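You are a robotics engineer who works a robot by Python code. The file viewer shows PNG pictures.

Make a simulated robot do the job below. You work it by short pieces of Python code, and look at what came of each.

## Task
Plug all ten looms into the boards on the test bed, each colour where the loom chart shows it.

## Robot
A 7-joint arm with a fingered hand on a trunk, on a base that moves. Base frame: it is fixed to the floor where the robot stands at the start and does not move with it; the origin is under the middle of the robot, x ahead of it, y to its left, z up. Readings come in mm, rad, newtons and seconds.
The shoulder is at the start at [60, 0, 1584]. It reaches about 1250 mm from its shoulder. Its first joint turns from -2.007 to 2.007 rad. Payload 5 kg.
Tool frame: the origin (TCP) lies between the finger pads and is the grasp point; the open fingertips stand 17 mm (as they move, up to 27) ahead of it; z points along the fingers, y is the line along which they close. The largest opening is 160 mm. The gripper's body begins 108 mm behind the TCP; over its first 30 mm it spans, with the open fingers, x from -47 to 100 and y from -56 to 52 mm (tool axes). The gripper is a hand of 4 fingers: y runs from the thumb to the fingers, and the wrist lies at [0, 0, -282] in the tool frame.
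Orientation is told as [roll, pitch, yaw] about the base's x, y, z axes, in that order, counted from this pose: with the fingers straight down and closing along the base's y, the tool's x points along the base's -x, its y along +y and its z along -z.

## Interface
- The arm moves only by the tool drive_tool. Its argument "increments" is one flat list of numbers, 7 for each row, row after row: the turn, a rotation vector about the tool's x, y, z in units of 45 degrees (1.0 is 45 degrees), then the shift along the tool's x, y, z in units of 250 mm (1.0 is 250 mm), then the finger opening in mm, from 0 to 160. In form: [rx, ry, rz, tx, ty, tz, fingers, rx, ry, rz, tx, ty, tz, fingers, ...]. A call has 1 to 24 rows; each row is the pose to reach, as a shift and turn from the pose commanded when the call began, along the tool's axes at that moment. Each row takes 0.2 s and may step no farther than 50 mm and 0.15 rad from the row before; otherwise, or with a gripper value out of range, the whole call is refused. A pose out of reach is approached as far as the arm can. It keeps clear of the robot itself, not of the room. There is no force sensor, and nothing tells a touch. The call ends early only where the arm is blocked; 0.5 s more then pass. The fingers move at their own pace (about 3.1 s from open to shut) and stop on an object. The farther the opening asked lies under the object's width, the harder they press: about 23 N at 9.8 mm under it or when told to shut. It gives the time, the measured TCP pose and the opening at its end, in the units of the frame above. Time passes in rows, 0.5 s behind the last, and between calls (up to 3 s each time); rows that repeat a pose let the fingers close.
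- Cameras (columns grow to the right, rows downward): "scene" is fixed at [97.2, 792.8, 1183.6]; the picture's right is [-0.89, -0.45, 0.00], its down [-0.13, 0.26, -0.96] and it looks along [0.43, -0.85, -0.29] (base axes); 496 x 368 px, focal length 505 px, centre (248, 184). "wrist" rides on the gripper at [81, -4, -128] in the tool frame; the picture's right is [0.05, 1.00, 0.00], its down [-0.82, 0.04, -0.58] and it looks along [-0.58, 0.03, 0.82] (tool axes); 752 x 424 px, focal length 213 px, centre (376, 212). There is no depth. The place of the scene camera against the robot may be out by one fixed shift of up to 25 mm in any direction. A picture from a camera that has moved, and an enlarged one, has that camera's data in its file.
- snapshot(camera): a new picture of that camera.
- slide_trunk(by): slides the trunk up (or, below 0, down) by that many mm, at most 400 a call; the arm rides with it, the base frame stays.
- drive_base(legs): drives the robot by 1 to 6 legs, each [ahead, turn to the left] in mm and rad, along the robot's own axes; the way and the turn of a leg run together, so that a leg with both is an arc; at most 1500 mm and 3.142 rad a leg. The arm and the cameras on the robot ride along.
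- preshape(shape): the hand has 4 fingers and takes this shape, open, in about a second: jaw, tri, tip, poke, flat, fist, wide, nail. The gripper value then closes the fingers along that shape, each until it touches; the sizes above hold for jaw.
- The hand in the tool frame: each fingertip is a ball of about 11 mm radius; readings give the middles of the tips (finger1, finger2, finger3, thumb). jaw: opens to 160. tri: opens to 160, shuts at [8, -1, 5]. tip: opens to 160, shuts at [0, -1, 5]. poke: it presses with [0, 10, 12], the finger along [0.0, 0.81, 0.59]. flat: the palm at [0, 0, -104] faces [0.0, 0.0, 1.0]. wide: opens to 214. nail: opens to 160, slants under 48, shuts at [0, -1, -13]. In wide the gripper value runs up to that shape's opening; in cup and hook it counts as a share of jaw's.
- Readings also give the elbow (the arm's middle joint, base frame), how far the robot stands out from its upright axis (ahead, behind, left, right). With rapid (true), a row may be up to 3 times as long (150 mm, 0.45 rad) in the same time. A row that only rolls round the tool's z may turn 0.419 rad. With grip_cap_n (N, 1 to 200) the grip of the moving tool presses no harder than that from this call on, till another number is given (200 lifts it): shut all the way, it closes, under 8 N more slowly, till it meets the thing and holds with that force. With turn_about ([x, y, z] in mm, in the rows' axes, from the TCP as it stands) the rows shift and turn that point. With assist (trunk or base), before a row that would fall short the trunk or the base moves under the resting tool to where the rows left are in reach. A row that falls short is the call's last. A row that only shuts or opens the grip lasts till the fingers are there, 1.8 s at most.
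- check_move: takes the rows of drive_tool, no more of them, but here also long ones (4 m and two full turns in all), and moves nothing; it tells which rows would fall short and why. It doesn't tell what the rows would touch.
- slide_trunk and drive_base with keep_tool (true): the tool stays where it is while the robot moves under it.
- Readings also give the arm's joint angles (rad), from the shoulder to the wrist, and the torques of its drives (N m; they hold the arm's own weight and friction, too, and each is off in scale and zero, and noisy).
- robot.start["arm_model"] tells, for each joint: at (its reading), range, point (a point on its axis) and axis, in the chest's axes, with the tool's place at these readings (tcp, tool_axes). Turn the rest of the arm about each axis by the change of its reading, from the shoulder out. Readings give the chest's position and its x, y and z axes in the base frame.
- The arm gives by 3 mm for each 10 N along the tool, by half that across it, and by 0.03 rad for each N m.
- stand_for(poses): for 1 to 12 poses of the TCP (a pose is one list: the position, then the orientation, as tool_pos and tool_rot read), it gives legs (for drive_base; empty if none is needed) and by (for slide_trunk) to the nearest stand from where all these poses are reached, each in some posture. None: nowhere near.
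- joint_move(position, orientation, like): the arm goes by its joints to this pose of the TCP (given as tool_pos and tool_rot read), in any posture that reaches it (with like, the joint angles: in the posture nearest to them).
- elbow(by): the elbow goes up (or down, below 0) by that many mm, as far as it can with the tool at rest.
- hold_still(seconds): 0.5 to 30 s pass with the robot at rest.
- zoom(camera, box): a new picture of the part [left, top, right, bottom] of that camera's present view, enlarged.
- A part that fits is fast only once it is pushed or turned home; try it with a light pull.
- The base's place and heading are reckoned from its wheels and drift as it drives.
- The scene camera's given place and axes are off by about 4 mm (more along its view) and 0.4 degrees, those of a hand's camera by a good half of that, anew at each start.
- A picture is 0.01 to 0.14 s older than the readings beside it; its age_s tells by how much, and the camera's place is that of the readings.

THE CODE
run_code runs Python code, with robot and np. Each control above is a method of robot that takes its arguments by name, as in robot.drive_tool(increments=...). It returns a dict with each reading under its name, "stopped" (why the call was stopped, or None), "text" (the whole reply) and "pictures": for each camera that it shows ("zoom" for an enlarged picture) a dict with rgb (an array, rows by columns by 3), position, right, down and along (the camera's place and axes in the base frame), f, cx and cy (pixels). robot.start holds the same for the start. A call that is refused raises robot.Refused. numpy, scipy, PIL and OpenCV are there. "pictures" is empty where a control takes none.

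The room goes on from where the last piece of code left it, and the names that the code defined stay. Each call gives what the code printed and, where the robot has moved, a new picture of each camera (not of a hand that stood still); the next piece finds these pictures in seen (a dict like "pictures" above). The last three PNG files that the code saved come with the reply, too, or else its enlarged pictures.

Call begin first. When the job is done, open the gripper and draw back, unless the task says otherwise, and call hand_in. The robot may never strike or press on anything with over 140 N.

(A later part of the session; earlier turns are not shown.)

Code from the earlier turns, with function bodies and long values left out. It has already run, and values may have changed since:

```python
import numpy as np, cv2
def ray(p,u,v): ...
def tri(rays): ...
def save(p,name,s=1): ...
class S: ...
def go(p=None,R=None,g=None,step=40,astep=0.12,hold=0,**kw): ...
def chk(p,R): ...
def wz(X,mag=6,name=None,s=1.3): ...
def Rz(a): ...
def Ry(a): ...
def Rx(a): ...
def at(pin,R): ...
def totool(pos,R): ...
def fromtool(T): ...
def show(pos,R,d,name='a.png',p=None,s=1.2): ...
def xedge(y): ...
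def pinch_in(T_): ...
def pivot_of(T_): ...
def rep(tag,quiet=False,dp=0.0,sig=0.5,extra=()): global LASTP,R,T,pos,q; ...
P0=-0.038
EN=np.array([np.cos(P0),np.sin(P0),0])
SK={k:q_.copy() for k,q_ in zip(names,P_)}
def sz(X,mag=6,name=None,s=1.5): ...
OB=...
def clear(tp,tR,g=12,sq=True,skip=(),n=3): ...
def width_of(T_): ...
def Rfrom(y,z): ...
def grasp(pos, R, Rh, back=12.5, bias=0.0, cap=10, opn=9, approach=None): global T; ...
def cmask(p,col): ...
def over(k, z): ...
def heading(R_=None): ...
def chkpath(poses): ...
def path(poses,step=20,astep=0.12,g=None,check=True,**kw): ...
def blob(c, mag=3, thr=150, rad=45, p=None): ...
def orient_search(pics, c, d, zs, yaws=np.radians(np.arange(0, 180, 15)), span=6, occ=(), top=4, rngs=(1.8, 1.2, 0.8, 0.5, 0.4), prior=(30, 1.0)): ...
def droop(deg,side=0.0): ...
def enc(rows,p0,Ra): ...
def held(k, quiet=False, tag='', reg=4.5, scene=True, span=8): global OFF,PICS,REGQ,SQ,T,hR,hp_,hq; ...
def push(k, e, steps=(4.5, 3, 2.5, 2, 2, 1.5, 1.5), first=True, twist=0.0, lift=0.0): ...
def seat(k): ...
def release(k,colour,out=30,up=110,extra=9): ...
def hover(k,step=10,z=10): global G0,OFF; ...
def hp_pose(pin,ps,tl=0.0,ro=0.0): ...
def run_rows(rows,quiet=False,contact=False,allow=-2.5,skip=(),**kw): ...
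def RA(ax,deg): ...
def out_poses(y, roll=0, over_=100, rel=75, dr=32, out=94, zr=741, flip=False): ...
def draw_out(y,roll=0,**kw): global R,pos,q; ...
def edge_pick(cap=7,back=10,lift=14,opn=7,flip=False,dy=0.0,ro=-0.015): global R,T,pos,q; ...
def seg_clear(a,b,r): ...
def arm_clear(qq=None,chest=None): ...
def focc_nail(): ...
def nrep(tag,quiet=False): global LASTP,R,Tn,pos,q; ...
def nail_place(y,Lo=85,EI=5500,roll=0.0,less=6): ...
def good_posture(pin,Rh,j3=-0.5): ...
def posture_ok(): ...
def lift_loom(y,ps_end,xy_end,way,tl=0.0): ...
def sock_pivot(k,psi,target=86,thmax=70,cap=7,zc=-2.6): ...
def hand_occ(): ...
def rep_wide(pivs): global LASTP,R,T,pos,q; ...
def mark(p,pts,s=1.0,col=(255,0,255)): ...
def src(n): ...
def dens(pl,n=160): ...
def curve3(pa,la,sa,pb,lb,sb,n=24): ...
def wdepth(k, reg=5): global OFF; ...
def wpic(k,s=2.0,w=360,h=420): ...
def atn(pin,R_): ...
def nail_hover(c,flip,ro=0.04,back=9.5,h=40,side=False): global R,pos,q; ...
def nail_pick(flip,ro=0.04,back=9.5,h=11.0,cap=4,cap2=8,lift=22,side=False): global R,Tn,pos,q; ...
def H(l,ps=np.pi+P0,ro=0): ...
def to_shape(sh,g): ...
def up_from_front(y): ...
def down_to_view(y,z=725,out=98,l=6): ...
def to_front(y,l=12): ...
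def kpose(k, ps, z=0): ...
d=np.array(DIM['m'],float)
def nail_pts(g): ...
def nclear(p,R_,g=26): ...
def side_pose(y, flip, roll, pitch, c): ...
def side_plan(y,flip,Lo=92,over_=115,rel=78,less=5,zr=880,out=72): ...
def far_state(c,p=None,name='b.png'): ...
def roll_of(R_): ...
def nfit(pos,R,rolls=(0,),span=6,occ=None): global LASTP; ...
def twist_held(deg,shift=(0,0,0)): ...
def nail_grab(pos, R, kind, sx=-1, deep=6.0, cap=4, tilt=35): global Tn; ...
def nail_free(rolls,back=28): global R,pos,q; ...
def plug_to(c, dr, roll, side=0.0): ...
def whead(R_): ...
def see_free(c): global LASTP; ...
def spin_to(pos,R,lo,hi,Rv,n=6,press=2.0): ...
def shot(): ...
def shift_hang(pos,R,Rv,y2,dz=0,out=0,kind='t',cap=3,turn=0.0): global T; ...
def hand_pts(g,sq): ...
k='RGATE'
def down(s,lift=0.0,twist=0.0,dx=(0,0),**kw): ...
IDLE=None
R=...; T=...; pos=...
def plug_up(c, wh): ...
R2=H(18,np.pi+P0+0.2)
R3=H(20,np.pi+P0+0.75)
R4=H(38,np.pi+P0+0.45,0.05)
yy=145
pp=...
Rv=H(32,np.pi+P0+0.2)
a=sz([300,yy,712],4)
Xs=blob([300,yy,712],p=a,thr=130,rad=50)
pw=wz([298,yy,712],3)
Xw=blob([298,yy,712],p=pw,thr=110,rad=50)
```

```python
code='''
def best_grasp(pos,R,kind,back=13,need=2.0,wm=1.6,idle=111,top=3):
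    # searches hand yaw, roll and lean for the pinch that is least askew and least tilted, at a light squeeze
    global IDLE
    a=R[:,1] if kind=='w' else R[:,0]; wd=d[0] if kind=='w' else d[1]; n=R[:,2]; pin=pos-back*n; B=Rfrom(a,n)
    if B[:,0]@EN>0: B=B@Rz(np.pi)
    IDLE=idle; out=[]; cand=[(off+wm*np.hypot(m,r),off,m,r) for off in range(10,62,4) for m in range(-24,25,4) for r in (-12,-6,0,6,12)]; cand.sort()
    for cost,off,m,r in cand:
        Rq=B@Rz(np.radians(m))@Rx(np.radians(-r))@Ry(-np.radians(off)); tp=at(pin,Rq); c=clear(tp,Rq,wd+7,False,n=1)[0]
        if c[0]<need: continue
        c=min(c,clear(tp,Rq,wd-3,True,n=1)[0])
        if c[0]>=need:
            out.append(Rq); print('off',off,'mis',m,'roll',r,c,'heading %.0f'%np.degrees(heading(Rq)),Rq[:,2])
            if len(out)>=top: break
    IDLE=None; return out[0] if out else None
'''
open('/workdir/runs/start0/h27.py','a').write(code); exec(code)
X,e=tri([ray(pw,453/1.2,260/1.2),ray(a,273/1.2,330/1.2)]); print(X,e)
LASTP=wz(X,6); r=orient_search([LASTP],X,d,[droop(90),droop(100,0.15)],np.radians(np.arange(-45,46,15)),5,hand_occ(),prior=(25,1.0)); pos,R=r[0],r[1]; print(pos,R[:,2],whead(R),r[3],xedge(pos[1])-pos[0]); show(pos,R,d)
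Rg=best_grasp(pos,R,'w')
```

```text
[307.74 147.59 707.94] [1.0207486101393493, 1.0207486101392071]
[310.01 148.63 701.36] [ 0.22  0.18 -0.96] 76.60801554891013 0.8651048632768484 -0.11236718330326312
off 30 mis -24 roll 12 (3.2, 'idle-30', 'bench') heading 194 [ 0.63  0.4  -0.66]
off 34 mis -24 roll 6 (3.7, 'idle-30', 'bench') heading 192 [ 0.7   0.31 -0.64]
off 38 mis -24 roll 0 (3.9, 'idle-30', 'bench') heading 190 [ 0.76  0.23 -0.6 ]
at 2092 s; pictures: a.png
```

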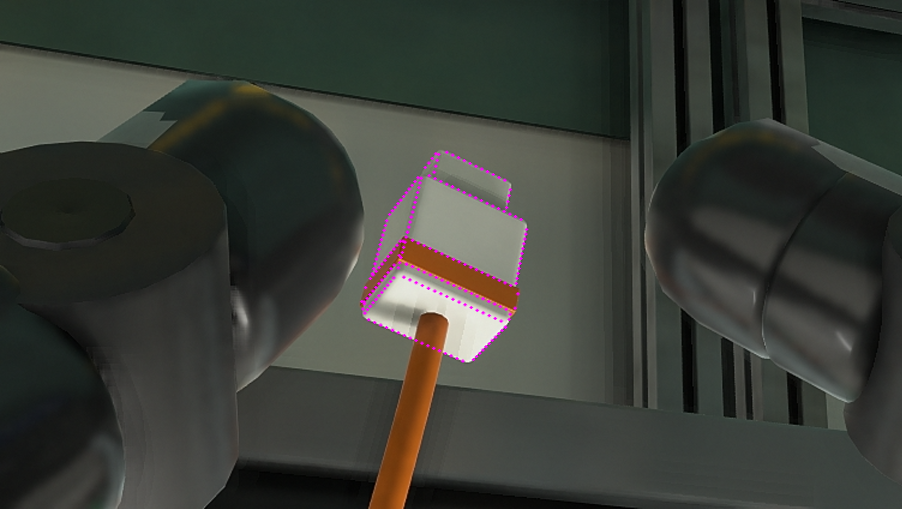

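```python
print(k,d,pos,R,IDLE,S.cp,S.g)
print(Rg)
for n in ['grasp','best_grasp','rep','hover','enter','push','seat','release','held','kpose']:
    try:
        print(src(n))
    except Exception as e:
        print(n,e)
```

```text
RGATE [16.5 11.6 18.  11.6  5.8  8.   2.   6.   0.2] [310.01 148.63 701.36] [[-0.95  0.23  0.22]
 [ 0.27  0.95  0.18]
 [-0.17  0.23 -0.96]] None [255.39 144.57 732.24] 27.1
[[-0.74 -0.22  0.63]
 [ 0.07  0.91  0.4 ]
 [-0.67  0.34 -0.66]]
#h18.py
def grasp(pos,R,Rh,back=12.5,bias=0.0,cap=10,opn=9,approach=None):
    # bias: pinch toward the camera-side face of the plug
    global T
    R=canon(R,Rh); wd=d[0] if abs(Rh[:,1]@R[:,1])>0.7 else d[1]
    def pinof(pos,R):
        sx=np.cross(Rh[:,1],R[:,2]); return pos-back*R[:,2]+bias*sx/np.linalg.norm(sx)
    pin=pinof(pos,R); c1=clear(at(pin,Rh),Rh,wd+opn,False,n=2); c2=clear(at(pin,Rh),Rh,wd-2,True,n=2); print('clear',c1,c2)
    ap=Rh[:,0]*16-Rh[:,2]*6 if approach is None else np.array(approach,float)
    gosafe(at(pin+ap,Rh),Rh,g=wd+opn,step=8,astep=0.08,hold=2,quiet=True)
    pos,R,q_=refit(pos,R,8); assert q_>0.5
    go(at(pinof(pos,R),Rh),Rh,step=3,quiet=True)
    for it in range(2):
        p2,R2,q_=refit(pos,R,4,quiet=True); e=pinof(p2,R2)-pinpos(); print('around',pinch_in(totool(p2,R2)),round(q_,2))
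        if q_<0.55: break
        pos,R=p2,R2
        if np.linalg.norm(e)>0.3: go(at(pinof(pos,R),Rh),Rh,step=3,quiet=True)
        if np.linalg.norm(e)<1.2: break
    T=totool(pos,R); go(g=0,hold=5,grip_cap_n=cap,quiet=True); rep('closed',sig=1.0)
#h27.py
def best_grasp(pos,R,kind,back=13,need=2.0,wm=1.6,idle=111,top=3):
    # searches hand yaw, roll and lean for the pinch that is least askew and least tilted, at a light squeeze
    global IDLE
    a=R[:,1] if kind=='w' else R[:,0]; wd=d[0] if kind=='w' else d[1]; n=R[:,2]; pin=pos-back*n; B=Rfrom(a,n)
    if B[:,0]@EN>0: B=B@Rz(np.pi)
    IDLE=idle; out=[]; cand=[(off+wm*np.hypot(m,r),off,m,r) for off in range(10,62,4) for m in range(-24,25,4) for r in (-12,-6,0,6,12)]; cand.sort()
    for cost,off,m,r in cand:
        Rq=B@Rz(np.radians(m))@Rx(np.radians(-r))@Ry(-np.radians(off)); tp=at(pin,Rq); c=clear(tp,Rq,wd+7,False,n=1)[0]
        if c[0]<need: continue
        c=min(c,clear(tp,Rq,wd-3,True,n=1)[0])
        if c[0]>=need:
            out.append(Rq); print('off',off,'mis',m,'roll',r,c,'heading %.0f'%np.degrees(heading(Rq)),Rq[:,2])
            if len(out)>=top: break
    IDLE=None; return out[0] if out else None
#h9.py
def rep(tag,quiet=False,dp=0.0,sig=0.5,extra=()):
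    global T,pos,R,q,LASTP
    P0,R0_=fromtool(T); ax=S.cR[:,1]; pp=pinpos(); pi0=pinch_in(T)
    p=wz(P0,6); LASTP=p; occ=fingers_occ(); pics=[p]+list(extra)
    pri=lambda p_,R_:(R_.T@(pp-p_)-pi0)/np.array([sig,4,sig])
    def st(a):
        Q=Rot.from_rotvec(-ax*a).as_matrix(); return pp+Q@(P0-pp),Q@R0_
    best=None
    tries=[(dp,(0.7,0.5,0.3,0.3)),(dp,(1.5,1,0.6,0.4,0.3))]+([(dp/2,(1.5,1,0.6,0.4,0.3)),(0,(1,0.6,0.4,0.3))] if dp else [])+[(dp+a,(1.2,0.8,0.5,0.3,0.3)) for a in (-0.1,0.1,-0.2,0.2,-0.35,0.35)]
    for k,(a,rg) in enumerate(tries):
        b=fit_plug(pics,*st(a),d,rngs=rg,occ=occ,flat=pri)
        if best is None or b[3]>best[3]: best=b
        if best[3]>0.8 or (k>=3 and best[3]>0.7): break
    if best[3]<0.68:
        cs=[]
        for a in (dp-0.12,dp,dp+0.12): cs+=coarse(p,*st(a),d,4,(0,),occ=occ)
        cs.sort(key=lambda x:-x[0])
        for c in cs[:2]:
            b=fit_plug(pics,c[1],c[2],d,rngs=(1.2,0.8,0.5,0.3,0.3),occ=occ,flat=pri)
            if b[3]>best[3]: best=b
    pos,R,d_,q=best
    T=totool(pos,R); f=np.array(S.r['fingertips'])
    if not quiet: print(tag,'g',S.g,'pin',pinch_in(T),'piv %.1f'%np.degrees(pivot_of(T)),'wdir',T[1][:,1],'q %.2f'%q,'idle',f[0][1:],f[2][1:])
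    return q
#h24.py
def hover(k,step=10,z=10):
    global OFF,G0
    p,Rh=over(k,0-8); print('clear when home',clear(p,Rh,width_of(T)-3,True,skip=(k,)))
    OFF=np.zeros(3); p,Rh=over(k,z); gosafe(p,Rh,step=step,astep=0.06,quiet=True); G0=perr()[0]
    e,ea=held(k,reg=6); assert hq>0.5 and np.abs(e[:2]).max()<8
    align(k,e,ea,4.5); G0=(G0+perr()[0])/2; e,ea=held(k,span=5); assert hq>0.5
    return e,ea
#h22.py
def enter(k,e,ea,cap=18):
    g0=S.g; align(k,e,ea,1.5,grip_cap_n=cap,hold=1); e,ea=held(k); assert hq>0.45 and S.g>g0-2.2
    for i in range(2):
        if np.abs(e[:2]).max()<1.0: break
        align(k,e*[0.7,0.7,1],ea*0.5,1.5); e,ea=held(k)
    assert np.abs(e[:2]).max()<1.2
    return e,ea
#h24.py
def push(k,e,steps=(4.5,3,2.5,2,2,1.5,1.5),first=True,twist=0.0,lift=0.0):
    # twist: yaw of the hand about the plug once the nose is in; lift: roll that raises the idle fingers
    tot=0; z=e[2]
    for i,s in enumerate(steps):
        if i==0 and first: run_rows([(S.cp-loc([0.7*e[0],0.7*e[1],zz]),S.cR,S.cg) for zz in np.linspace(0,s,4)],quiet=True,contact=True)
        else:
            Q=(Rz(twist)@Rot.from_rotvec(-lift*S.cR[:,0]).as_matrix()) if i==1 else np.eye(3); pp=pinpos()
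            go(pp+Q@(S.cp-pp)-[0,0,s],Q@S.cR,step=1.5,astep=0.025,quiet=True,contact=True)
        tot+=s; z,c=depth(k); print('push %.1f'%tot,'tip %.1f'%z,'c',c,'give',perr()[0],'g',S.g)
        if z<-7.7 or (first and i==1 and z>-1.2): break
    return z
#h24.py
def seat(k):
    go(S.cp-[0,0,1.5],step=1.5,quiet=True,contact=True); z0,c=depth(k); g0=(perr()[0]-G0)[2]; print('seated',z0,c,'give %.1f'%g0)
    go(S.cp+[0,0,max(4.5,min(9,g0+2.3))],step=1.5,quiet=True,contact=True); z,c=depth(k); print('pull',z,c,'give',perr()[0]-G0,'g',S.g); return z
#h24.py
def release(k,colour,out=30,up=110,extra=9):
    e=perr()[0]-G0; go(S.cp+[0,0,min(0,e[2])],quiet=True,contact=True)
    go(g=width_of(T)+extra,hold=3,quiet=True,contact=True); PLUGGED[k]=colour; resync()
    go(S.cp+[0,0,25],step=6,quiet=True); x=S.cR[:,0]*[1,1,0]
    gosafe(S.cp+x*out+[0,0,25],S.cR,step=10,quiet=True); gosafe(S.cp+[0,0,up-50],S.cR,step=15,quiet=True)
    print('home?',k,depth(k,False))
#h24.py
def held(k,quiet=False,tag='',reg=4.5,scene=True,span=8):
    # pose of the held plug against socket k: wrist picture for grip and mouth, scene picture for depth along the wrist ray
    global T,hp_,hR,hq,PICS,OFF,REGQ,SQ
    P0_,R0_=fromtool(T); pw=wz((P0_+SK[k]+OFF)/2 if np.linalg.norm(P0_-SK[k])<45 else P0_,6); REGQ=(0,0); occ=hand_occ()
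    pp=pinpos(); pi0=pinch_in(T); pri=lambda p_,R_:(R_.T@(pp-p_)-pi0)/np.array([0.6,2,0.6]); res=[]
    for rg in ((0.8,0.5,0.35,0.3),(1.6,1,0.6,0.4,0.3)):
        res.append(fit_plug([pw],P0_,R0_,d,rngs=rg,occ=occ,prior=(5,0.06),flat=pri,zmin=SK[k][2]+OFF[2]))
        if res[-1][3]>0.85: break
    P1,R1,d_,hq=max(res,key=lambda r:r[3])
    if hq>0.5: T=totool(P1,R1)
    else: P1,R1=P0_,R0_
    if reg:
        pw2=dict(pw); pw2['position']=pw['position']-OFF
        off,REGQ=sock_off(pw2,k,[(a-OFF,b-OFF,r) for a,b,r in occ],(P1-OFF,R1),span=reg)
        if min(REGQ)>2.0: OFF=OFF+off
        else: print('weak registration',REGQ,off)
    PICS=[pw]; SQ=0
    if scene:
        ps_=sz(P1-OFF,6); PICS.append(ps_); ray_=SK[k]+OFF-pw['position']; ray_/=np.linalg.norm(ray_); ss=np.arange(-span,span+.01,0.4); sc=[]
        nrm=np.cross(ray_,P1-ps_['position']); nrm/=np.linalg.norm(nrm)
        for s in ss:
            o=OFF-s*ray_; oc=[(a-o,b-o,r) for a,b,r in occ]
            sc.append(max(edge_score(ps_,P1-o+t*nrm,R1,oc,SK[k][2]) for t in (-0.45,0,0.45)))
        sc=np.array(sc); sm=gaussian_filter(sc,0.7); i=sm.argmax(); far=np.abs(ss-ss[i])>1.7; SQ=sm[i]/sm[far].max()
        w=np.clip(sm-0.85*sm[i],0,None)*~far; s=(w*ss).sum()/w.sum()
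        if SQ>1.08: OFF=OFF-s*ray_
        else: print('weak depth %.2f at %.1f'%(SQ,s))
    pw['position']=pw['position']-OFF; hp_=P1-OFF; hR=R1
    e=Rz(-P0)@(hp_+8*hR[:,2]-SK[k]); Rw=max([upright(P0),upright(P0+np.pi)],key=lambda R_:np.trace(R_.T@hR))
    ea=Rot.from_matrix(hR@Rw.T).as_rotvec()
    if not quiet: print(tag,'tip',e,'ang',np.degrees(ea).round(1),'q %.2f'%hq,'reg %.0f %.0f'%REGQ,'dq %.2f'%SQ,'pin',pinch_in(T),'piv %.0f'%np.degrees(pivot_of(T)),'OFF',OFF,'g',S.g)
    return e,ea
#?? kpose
at 2092 s; pictures: none, as the robot has not moved
```

```python
for n in ['go','gosafe','H','handR','at','clear','homeclear','over','align','refit','wz','sz','show','down','wdepth','wpic','cam_pnp','depth','plug_up','lift_loom']:
    try:
        print(src(n))
    except Exception as e:
        print(n,e)
from PIL import Image
a=robot.snapshot(camera='wrist')['pictures']['wrist']['rgb']; b=robot.snapshot(camera='scene')['pictures']['scene']['rgb']
Image.fromarray(a).resize((1504,848)).save('a.png'); Image.fromarray(b).resize((1488,1104)).save('b.png')
```

```text
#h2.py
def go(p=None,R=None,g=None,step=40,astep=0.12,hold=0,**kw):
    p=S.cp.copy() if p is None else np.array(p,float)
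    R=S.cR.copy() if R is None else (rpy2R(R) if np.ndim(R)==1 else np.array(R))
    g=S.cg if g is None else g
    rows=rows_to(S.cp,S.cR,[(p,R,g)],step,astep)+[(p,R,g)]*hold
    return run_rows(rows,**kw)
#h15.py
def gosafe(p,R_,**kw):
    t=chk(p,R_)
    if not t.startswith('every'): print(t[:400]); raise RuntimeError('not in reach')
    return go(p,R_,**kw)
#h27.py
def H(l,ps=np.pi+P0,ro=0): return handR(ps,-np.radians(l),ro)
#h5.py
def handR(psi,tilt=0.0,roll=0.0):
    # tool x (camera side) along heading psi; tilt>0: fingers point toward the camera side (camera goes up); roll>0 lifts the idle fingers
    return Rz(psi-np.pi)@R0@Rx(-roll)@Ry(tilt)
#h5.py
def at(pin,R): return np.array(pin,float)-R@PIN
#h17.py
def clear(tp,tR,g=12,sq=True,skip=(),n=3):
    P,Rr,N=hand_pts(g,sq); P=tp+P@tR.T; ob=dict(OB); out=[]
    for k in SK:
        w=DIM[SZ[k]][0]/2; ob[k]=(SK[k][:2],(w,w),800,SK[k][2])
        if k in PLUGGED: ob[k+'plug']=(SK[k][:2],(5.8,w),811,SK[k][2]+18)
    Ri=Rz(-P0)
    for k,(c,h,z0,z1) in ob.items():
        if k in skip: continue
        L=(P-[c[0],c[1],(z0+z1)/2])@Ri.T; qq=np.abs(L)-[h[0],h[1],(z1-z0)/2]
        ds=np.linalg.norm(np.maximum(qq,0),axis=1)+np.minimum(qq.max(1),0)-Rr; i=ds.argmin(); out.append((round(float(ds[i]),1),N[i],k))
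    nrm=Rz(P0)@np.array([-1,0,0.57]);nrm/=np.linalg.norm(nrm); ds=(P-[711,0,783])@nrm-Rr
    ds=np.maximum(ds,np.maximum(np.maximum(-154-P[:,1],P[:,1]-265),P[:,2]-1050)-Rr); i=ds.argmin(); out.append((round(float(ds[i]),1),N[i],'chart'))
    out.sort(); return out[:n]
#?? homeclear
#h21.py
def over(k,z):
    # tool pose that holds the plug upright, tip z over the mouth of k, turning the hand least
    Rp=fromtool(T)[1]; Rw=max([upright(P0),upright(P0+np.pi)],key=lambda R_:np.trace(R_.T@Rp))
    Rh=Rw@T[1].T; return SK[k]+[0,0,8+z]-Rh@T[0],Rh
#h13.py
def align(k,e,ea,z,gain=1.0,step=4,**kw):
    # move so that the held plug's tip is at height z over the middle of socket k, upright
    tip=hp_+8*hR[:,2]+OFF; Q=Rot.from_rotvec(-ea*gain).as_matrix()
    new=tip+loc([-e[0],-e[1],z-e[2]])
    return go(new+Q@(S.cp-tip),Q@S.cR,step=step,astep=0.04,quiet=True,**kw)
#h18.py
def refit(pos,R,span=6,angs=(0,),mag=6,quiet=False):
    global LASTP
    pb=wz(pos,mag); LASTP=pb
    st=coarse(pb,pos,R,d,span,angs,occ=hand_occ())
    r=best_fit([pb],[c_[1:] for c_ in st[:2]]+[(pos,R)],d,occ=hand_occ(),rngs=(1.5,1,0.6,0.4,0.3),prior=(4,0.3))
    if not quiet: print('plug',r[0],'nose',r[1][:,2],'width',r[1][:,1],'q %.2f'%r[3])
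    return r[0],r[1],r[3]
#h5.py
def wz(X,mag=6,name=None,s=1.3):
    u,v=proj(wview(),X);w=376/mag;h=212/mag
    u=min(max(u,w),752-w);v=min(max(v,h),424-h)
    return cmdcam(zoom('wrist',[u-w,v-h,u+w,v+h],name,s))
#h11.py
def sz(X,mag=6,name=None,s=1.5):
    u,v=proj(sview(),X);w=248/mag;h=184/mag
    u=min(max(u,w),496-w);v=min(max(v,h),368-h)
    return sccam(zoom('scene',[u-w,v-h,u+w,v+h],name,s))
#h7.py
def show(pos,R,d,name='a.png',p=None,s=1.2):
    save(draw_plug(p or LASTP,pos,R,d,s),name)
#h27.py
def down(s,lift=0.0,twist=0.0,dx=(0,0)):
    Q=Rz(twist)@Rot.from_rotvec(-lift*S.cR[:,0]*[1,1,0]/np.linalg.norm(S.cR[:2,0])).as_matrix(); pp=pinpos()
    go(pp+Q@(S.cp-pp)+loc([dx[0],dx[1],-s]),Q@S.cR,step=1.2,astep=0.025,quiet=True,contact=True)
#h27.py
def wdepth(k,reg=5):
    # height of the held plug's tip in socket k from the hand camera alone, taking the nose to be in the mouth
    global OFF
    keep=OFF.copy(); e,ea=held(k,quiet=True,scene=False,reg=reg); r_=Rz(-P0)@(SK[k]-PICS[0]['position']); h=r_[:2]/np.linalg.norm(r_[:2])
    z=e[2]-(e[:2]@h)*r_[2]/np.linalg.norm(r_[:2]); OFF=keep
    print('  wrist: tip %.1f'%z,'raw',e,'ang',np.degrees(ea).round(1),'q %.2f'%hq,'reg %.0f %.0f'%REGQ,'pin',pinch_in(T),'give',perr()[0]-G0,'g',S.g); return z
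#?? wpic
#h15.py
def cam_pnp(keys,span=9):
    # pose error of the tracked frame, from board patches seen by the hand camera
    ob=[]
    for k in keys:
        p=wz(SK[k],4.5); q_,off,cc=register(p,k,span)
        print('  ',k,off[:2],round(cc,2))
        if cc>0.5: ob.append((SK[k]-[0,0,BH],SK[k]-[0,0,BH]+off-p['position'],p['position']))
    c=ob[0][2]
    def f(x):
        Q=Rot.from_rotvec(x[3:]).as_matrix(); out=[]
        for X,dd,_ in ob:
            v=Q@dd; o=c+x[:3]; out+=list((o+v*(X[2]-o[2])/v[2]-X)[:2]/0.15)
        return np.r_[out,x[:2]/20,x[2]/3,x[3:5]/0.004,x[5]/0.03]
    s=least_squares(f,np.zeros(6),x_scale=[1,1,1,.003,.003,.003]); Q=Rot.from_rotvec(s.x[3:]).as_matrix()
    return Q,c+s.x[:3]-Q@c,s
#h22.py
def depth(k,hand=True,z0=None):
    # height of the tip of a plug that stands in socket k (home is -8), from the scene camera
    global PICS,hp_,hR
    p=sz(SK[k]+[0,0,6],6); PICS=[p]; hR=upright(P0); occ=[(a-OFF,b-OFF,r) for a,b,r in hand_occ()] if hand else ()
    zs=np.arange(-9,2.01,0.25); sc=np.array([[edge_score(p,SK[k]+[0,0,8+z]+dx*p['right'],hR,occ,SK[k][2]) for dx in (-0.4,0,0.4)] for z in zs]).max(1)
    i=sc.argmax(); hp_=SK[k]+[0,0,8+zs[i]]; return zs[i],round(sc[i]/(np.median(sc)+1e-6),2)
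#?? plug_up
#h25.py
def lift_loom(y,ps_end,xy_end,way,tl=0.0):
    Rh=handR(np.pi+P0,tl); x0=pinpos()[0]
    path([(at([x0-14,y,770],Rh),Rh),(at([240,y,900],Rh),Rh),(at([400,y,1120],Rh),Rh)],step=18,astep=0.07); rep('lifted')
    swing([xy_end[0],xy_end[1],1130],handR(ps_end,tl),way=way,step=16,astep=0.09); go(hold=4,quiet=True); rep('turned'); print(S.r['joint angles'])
at 2092 s; pictures: a.png, b.png
```

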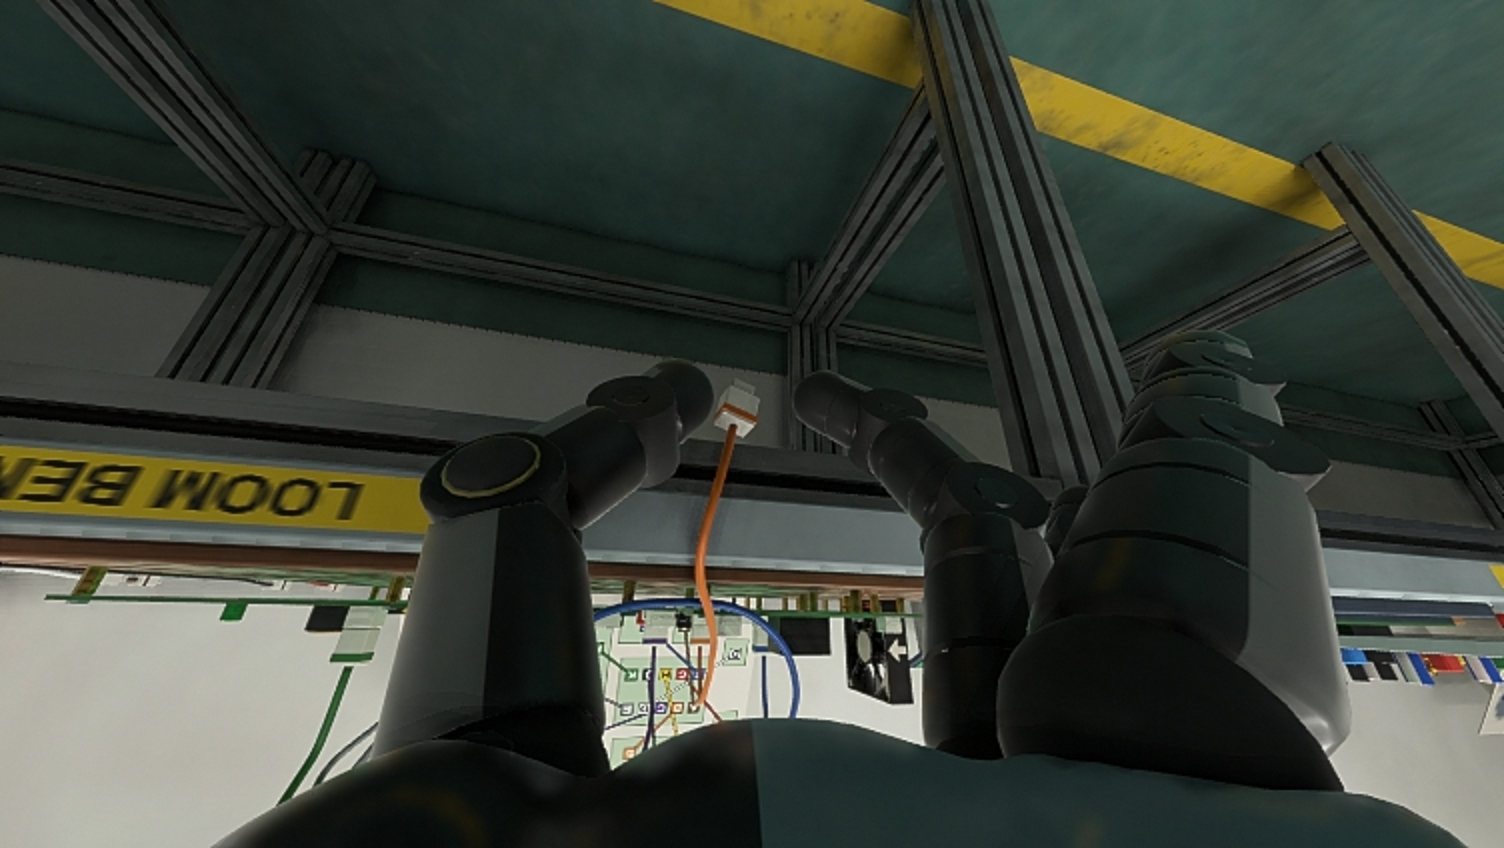

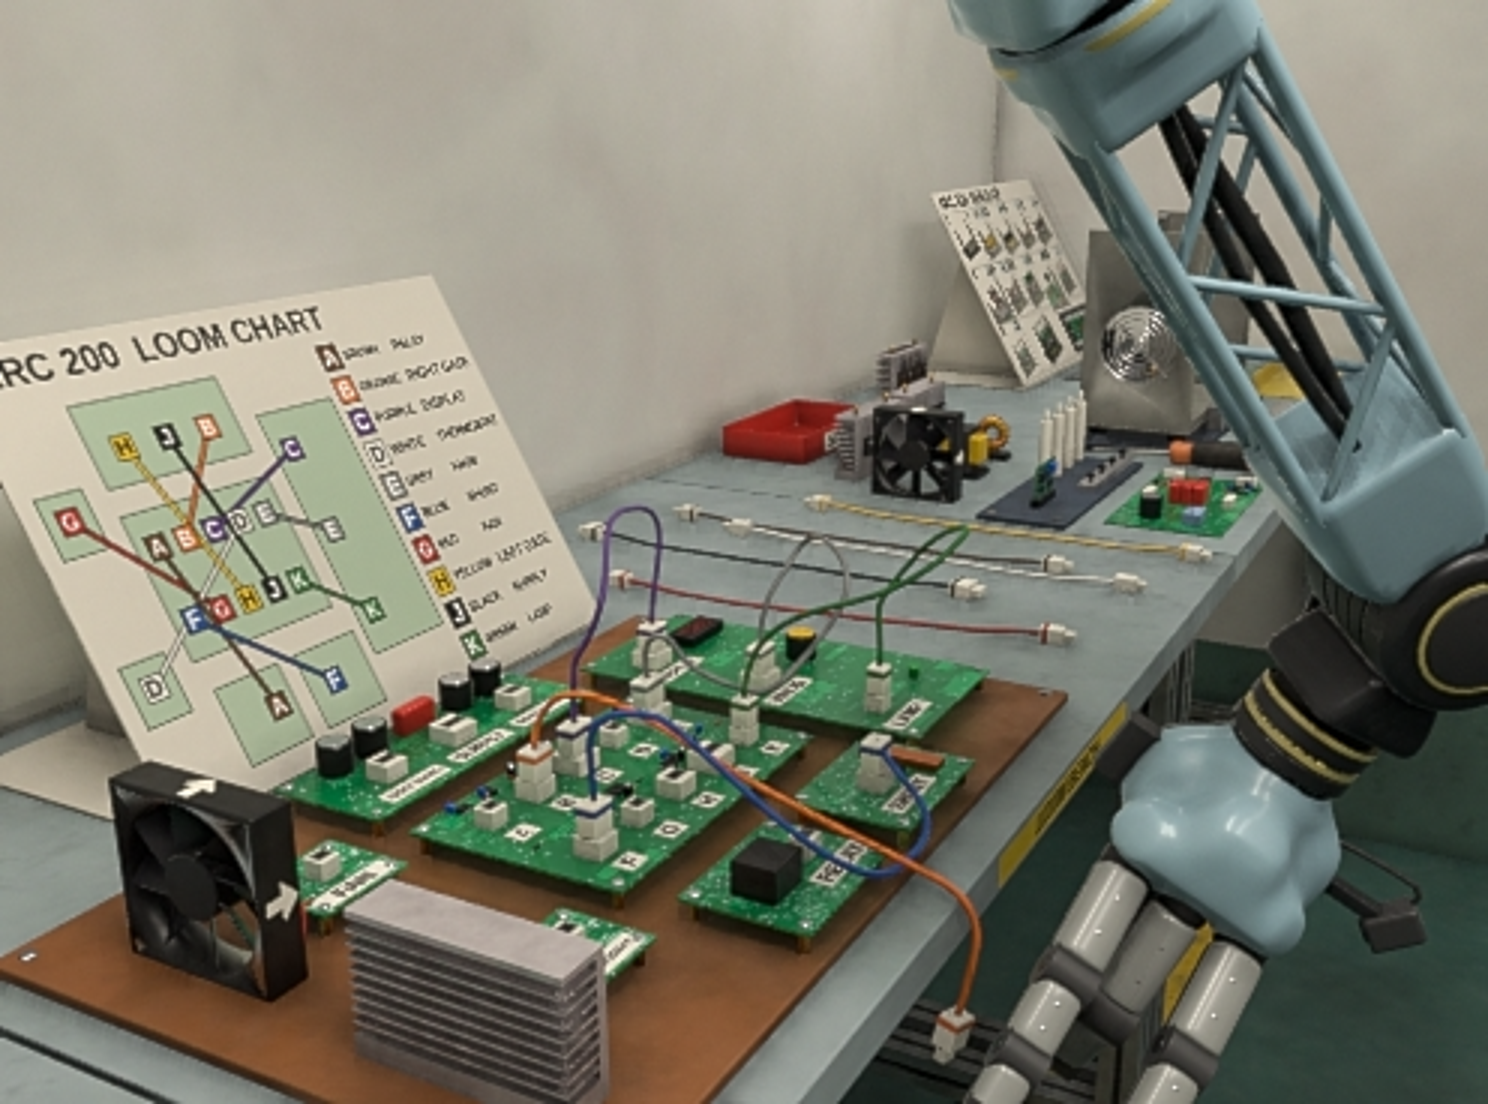

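```python
IDLE=111
try:
    grasp(pos,R,Rg,back=13,cap=3,opn=9)
finally:
    IDLE=None
show(pos,R,d)
```

```text
clear [(6.8, 'th', 'bench'), (7.7, 'thnail', 'beam')] [(3.2, 'idle-30', 'bench'), (9.1, 'thnail', 'beam')]
plug [308.58 149.35 701.39] nose [ 0.21  0.18 -0.96] width [0.22 0.95 0.23] q 0.85
around [  0.11   0.25 -12.74] 0.86
closed g 11.8 pin [ -2.22  -1.44 -13.08] piv 58.0 wdir [-0.08  0.98  0.19] q 0.88 idle [110.8  -4.1] [110.9  -4.2]
at 2098 s; pictures: scene, wrist, a.png
```

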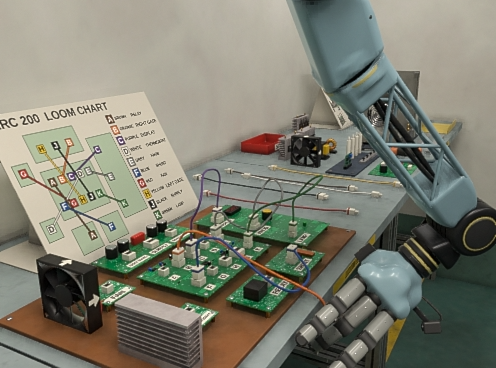

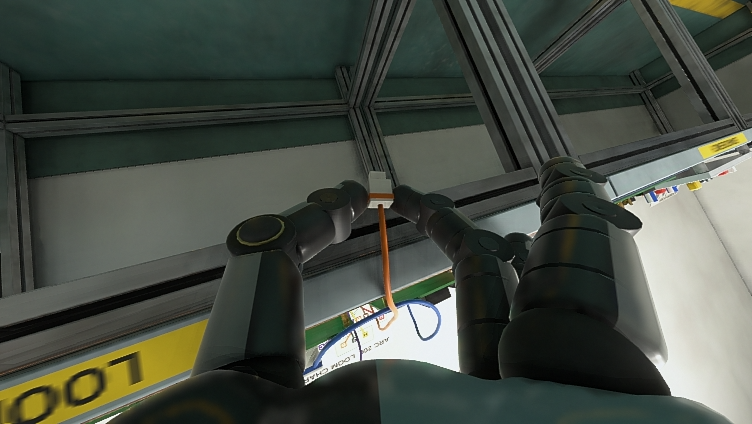

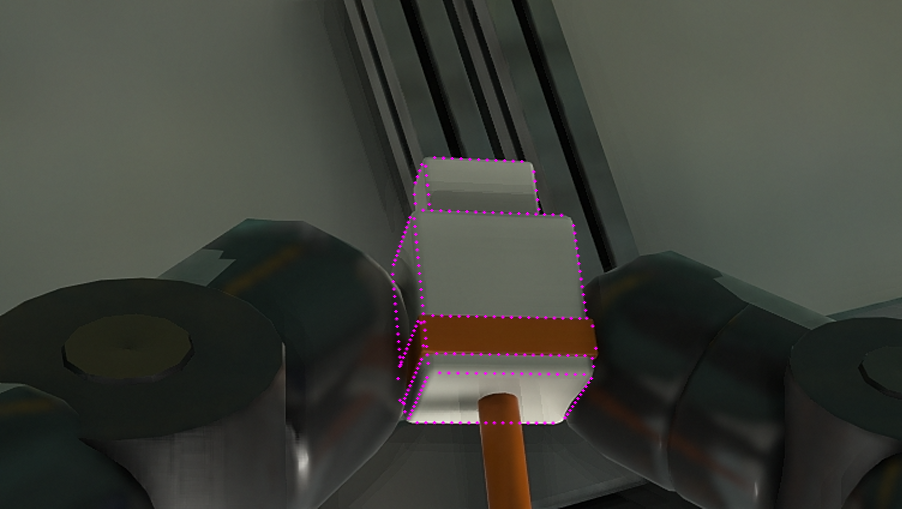

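```python
print(src('pivot_of')); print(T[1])
go(S.cp+[-20,0,6],step=5,quiet=True,contact=True); rep('away')
go(g=0,hold=4,grip_cap_n=8,quiet=True,contact=True); rep('cap8',sig=1.0)
show(pos,R,d); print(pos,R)
```

```text
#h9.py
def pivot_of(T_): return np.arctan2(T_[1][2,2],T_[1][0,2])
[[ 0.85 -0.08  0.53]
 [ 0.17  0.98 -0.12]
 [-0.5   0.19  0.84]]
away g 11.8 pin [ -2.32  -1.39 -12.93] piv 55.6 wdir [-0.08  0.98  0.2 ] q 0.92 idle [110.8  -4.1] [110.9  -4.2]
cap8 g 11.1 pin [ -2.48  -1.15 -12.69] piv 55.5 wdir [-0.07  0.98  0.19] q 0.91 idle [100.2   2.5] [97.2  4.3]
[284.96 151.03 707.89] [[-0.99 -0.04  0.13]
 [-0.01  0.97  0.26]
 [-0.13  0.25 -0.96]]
at 2100 s; pictures: scene, wrist, a.png
```

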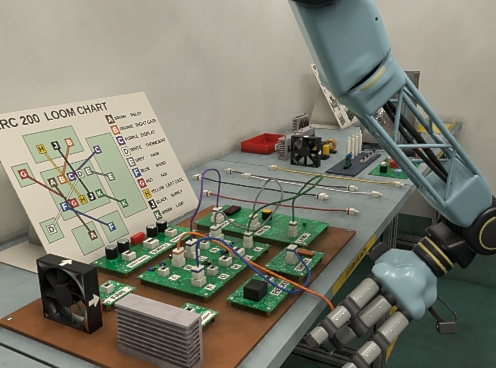

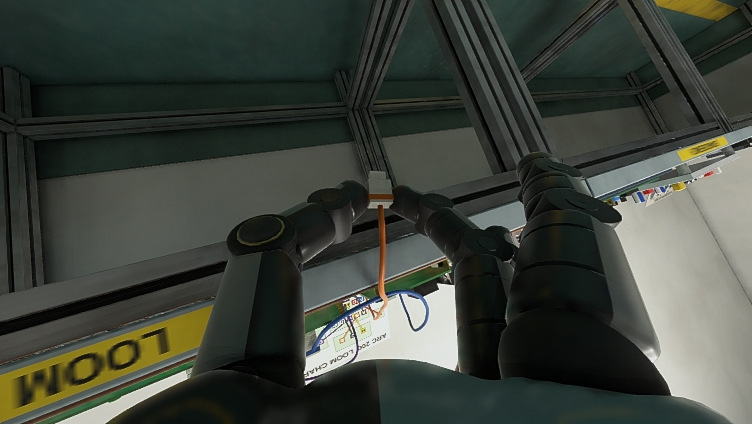

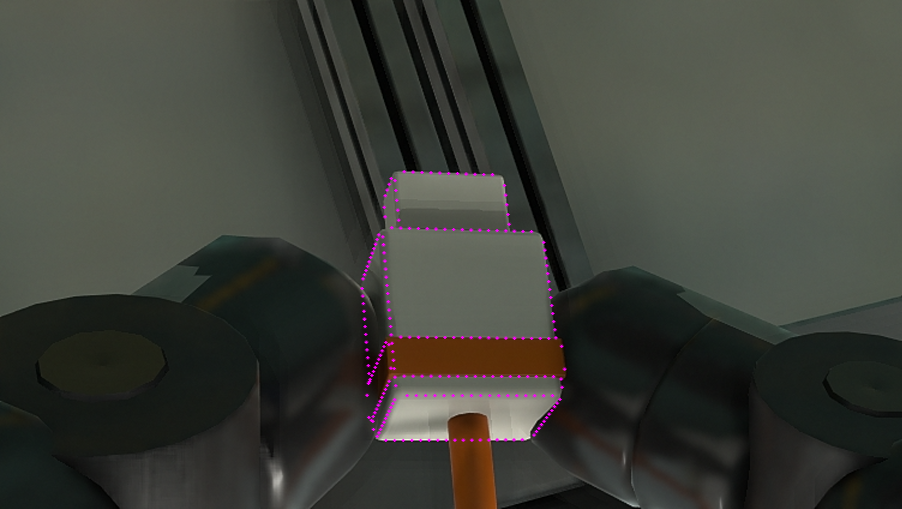

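```python
p,Rh=over(k,-8); print(p,Rh,np.degrees(heading(Rh)))
print(clear(p,Rh,width_of(T)-3,True,skip=(k,),n=6))
print(chk(p,Rh)[:200]); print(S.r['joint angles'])
print(src('path')); print(src('chkpath')); print(src('swing')); print(src('hand_pts')); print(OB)
```

```text
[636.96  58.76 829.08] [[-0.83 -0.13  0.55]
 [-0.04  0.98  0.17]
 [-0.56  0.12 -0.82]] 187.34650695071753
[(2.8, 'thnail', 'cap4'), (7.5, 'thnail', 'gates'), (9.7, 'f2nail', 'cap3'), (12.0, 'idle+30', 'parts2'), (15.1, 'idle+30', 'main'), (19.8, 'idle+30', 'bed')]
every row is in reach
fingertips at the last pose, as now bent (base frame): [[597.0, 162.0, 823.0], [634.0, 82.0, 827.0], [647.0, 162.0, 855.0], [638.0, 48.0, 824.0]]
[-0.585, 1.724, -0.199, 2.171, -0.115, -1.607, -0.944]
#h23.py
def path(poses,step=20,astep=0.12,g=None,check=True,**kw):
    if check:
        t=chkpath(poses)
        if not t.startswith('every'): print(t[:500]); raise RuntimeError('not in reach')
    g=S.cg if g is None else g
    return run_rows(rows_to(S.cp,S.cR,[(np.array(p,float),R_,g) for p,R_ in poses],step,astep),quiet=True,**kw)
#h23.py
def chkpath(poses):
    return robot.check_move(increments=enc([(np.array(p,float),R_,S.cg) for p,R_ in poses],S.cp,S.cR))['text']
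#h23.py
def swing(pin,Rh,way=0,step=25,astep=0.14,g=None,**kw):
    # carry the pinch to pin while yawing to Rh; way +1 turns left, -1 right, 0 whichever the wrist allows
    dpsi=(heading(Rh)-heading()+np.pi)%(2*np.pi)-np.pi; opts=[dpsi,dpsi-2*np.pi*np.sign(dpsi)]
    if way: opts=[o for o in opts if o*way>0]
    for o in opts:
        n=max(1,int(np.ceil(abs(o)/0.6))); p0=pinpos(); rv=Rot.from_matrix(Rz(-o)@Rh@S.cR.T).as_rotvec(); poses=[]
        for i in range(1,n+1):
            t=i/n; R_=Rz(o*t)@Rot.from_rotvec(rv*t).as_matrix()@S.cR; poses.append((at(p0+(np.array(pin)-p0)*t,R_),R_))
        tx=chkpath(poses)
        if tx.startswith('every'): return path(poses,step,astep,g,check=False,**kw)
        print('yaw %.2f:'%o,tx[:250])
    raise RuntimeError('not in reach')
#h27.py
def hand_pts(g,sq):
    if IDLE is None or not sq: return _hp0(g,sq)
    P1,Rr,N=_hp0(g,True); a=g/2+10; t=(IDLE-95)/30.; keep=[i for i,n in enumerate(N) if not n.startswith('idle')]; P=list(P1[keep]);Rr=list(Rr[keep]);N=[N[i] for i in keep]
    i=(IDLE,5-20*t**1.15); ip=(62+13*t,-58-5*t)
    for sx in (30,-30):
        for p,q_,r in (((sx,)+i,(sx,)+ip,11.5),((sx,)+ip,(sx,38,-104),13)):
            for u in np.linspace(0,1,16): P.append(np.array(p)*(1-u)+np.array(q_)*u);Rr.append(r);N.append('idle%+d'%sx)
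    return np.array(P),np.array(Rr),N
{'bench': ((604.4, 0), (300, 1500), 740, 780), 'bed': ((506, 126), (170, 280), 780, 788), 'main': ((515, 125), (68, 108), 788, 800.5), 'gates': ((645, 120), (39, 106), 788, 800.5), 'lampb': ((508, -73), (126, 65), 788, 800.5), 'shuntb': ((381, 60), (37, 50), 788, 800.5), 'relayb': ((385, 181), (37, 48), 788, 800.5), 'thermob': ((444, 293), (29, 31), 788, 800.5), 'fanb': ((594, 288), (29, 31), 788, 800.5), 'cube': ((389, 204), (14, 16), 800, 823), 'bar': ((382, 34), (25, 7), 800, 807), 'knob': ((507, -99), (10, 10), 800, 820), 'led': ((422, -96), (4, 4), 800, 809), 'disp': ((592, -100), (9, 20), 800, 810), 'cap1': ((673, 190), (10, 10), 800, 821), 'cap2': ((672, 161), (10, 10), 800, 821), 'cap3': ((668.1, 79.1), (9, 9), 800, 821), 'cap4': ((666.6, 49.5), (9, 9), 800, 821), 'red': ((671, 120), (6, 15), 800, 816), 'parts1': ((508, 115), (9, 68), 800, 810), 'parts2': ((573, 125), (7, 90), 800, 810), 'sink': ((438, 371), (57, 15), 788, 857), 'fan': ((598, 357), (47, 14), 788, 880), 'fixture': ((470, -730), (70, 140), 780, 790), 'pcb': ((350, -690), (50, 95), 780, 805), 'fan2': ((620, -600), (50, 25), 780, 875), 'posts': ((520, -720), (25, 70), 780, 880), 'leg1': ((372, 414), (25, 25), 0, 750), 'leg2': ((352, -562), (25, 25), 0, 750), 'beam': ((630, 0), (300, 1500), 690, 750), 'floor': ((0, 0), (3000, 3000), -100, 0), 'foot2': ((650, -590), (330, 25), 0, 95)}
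at 2100 s; pictures: scene, wrist
```

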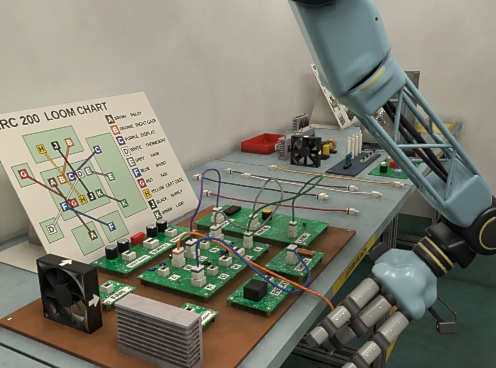

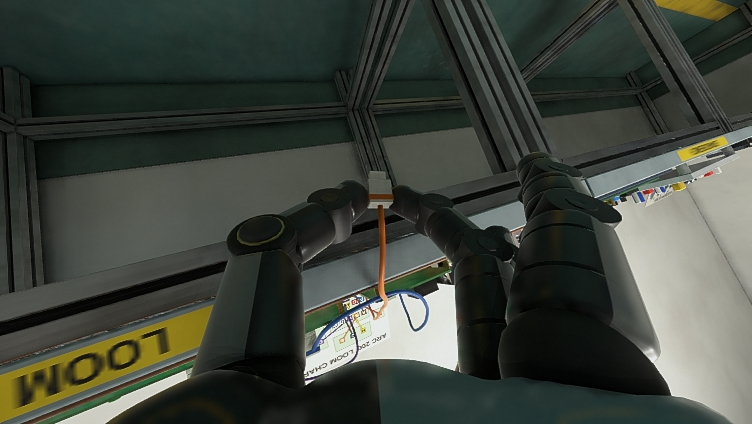

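```python
RhG=Rh.copy()
go(g=0,hold=2,grip_cap_n=11,quiet=True,contact=True)
path([(at([262,156,750],S.cR),S.cR),(at([262,160,810],RhG),RhG),(at([310,160,885],RhG),RhG)],step=14,astep=0.06); rep('up')
path([(at([410,150,980],RhG),RhG)],step=14); rep('over')
show(pos,R,d)
```

```text
up g 10.8 pin [ -2.52  -1.34 -12.71] piv 56.8 wdir [-0.07  0.98  0.19] q 0.89 idle [94.8  4. ] [94.7  4.6]
over g 10.8 pin [ -2.36  -1.38 -12.79] piv 56.8 wdir [-0.06  0.98  0.19] q 0.90 idle [94.8  4. ] [94.7  4.6]
at 2107 s; pictures: scene, wrist, a.png
```

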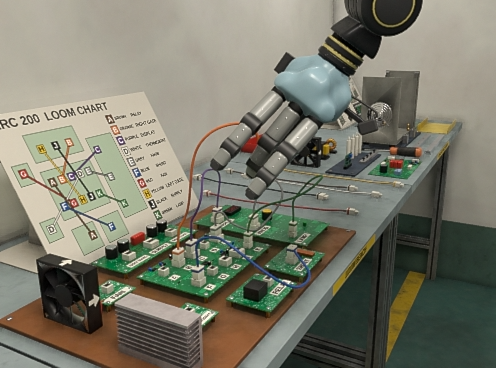

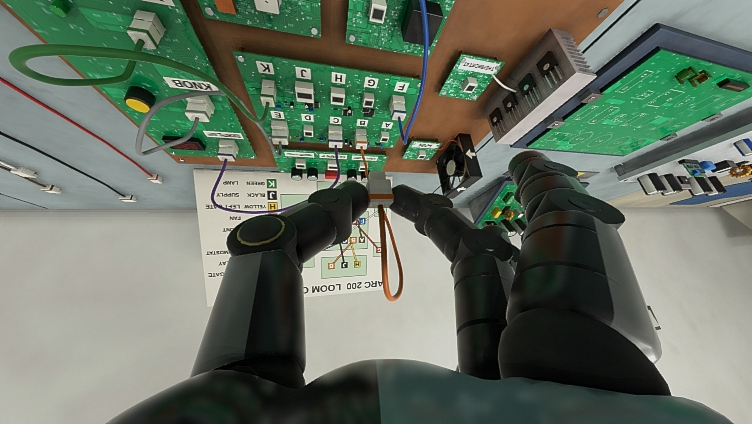

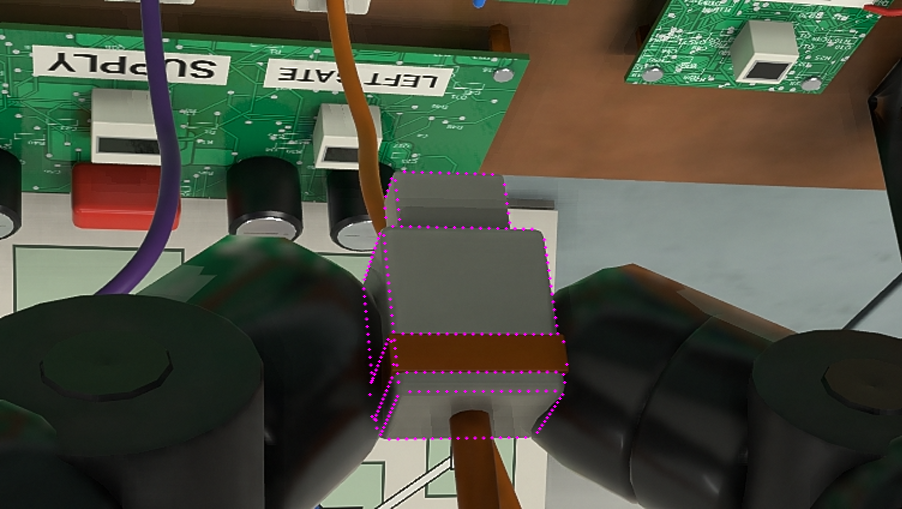

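```python
print(src('curve3')); print(src('tri')); print(src('wview')); print(src('sview')); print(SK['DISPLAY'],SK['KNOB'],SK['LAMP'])
pa=wz([590,30,880],2.5,'a.png',1.6); pb=sz([590,30,880],3,'b.png',2.2)
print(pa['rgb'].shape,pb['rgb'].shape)
```

```text
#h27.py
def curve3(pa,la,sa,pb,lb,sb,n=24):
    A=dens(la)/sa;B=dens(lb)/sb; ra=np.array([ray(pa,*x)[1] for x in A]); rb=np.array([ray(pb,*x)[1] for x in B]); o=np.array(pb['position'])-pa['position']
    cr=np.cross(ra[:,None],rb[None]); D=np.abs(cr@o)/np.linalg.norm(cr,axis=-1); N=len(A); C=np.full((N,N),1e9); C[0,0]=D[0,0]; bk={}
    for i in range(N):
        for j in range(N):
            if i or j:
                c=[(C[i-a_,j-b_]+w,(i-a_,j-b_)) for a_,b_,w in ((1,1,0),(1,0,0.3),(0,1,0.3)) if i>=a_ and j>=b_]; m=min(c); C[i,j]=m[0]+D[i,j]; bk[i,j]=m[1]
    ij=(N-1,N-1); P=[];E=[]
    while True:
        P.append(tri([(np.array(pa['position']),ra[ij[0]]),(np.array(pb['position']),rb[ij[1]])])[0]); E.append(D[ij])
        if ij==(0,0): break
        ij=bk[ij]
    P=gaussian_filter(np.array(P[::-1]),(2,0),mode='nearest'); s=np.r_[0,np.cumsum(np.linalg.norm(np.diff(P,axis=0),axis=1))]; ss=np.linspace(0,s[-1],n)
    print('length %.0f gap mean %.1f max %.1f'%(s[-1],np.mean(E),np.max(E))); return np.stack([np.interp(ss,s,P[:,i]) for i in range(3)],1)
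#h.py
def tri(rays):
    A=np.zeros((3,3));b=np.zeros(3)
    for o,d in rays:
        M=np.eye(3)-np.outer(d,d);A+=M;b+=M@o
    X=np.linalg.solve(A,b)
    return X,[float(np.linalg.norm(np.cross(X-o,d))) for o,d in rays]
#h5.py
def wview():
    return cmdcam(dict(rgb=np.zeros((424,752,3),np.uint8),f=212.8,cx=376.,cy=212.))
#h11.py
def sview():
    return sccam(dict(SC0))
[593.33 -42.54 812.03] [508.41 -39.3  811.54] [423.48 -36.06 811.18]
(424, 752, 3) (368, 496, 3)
at 2107 s; pictures: a.png, b.png
```

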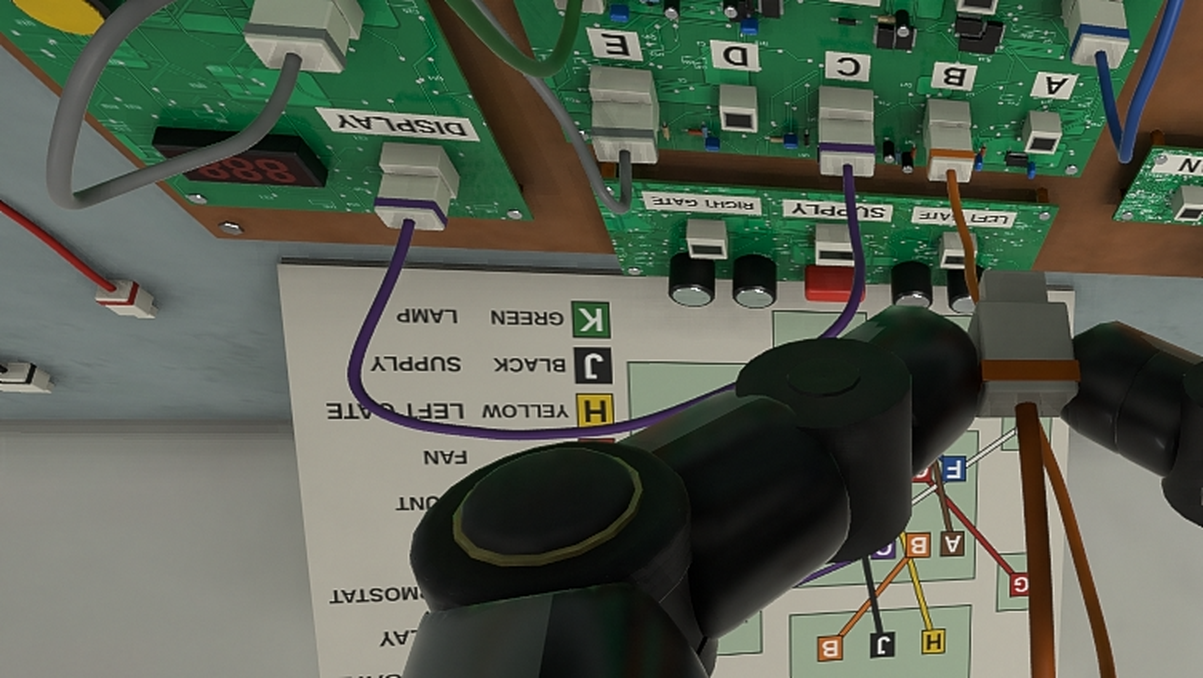

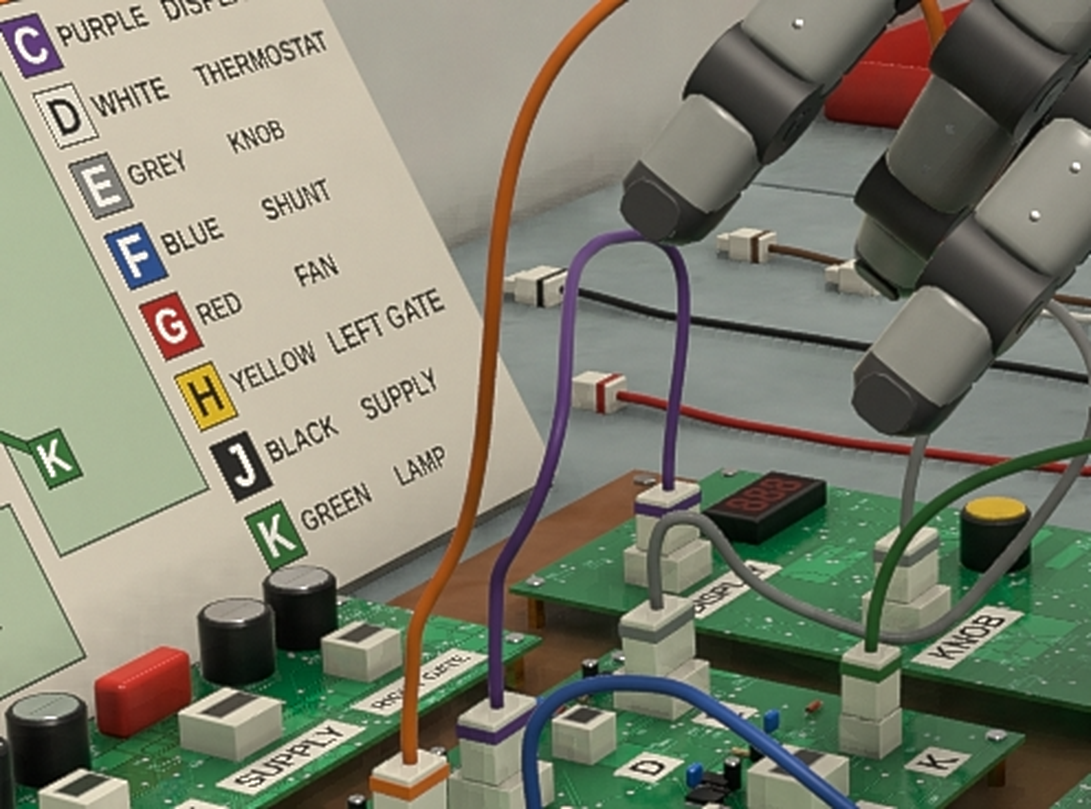

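```python
la=[(847,168),(858,240),(858,290),(835,330),(735,388),(640,420),(530,434),(420,425),(365,400),(355,370),(370,320),(408,222)]
lb=[(495,705),(497,580),(520,530),(555,440),(567,340),(573,275),(595,243),(630,235),(665,245),(682,280),(680,360),(668,488)]
Pp=curve3(pa,la,1.6,pb,lb,2.2,n=16); print(Pp.round(0))
```

```text
length 351 gap mean 0.5 max 3.1
[[549. 124. 830.]
 [550. 127. 853.]
 [541. 128. 874.]
 [532. 125. 895.]
 [533. 111. 913.]
 [544.  91. 919.]
 [556.  71. 922.]
 [567.  51. 923.]
 [578.  30. 922.]
 [589.   9. 919.]
 [583. -12. 920.]
 [587. -33. 913.]
 [591. -50. 899.]
 [592. -53. 876.]
 [594. -47. 853.]
 [593. -45. 830.]]
at 2107 s; pictures: none, as the robot has not moved
```

```python
path([(at([460,70,980],RhG),RhG),(at([530,25,978],RhG),RhG)],step=12); rep('mid')
pb=sz([540,80,950],2.2,'b.png',2.0)
```

```text
mid g 10.4 pin [ -2.25  -1.15 -12.88] piv 56.2 wdir [-0.06  0.98  0.18] q 0.88 idle [94.8  4. ] [94.7  4.6]
at 2110 s; pictures: scene, wrist, b.png
```

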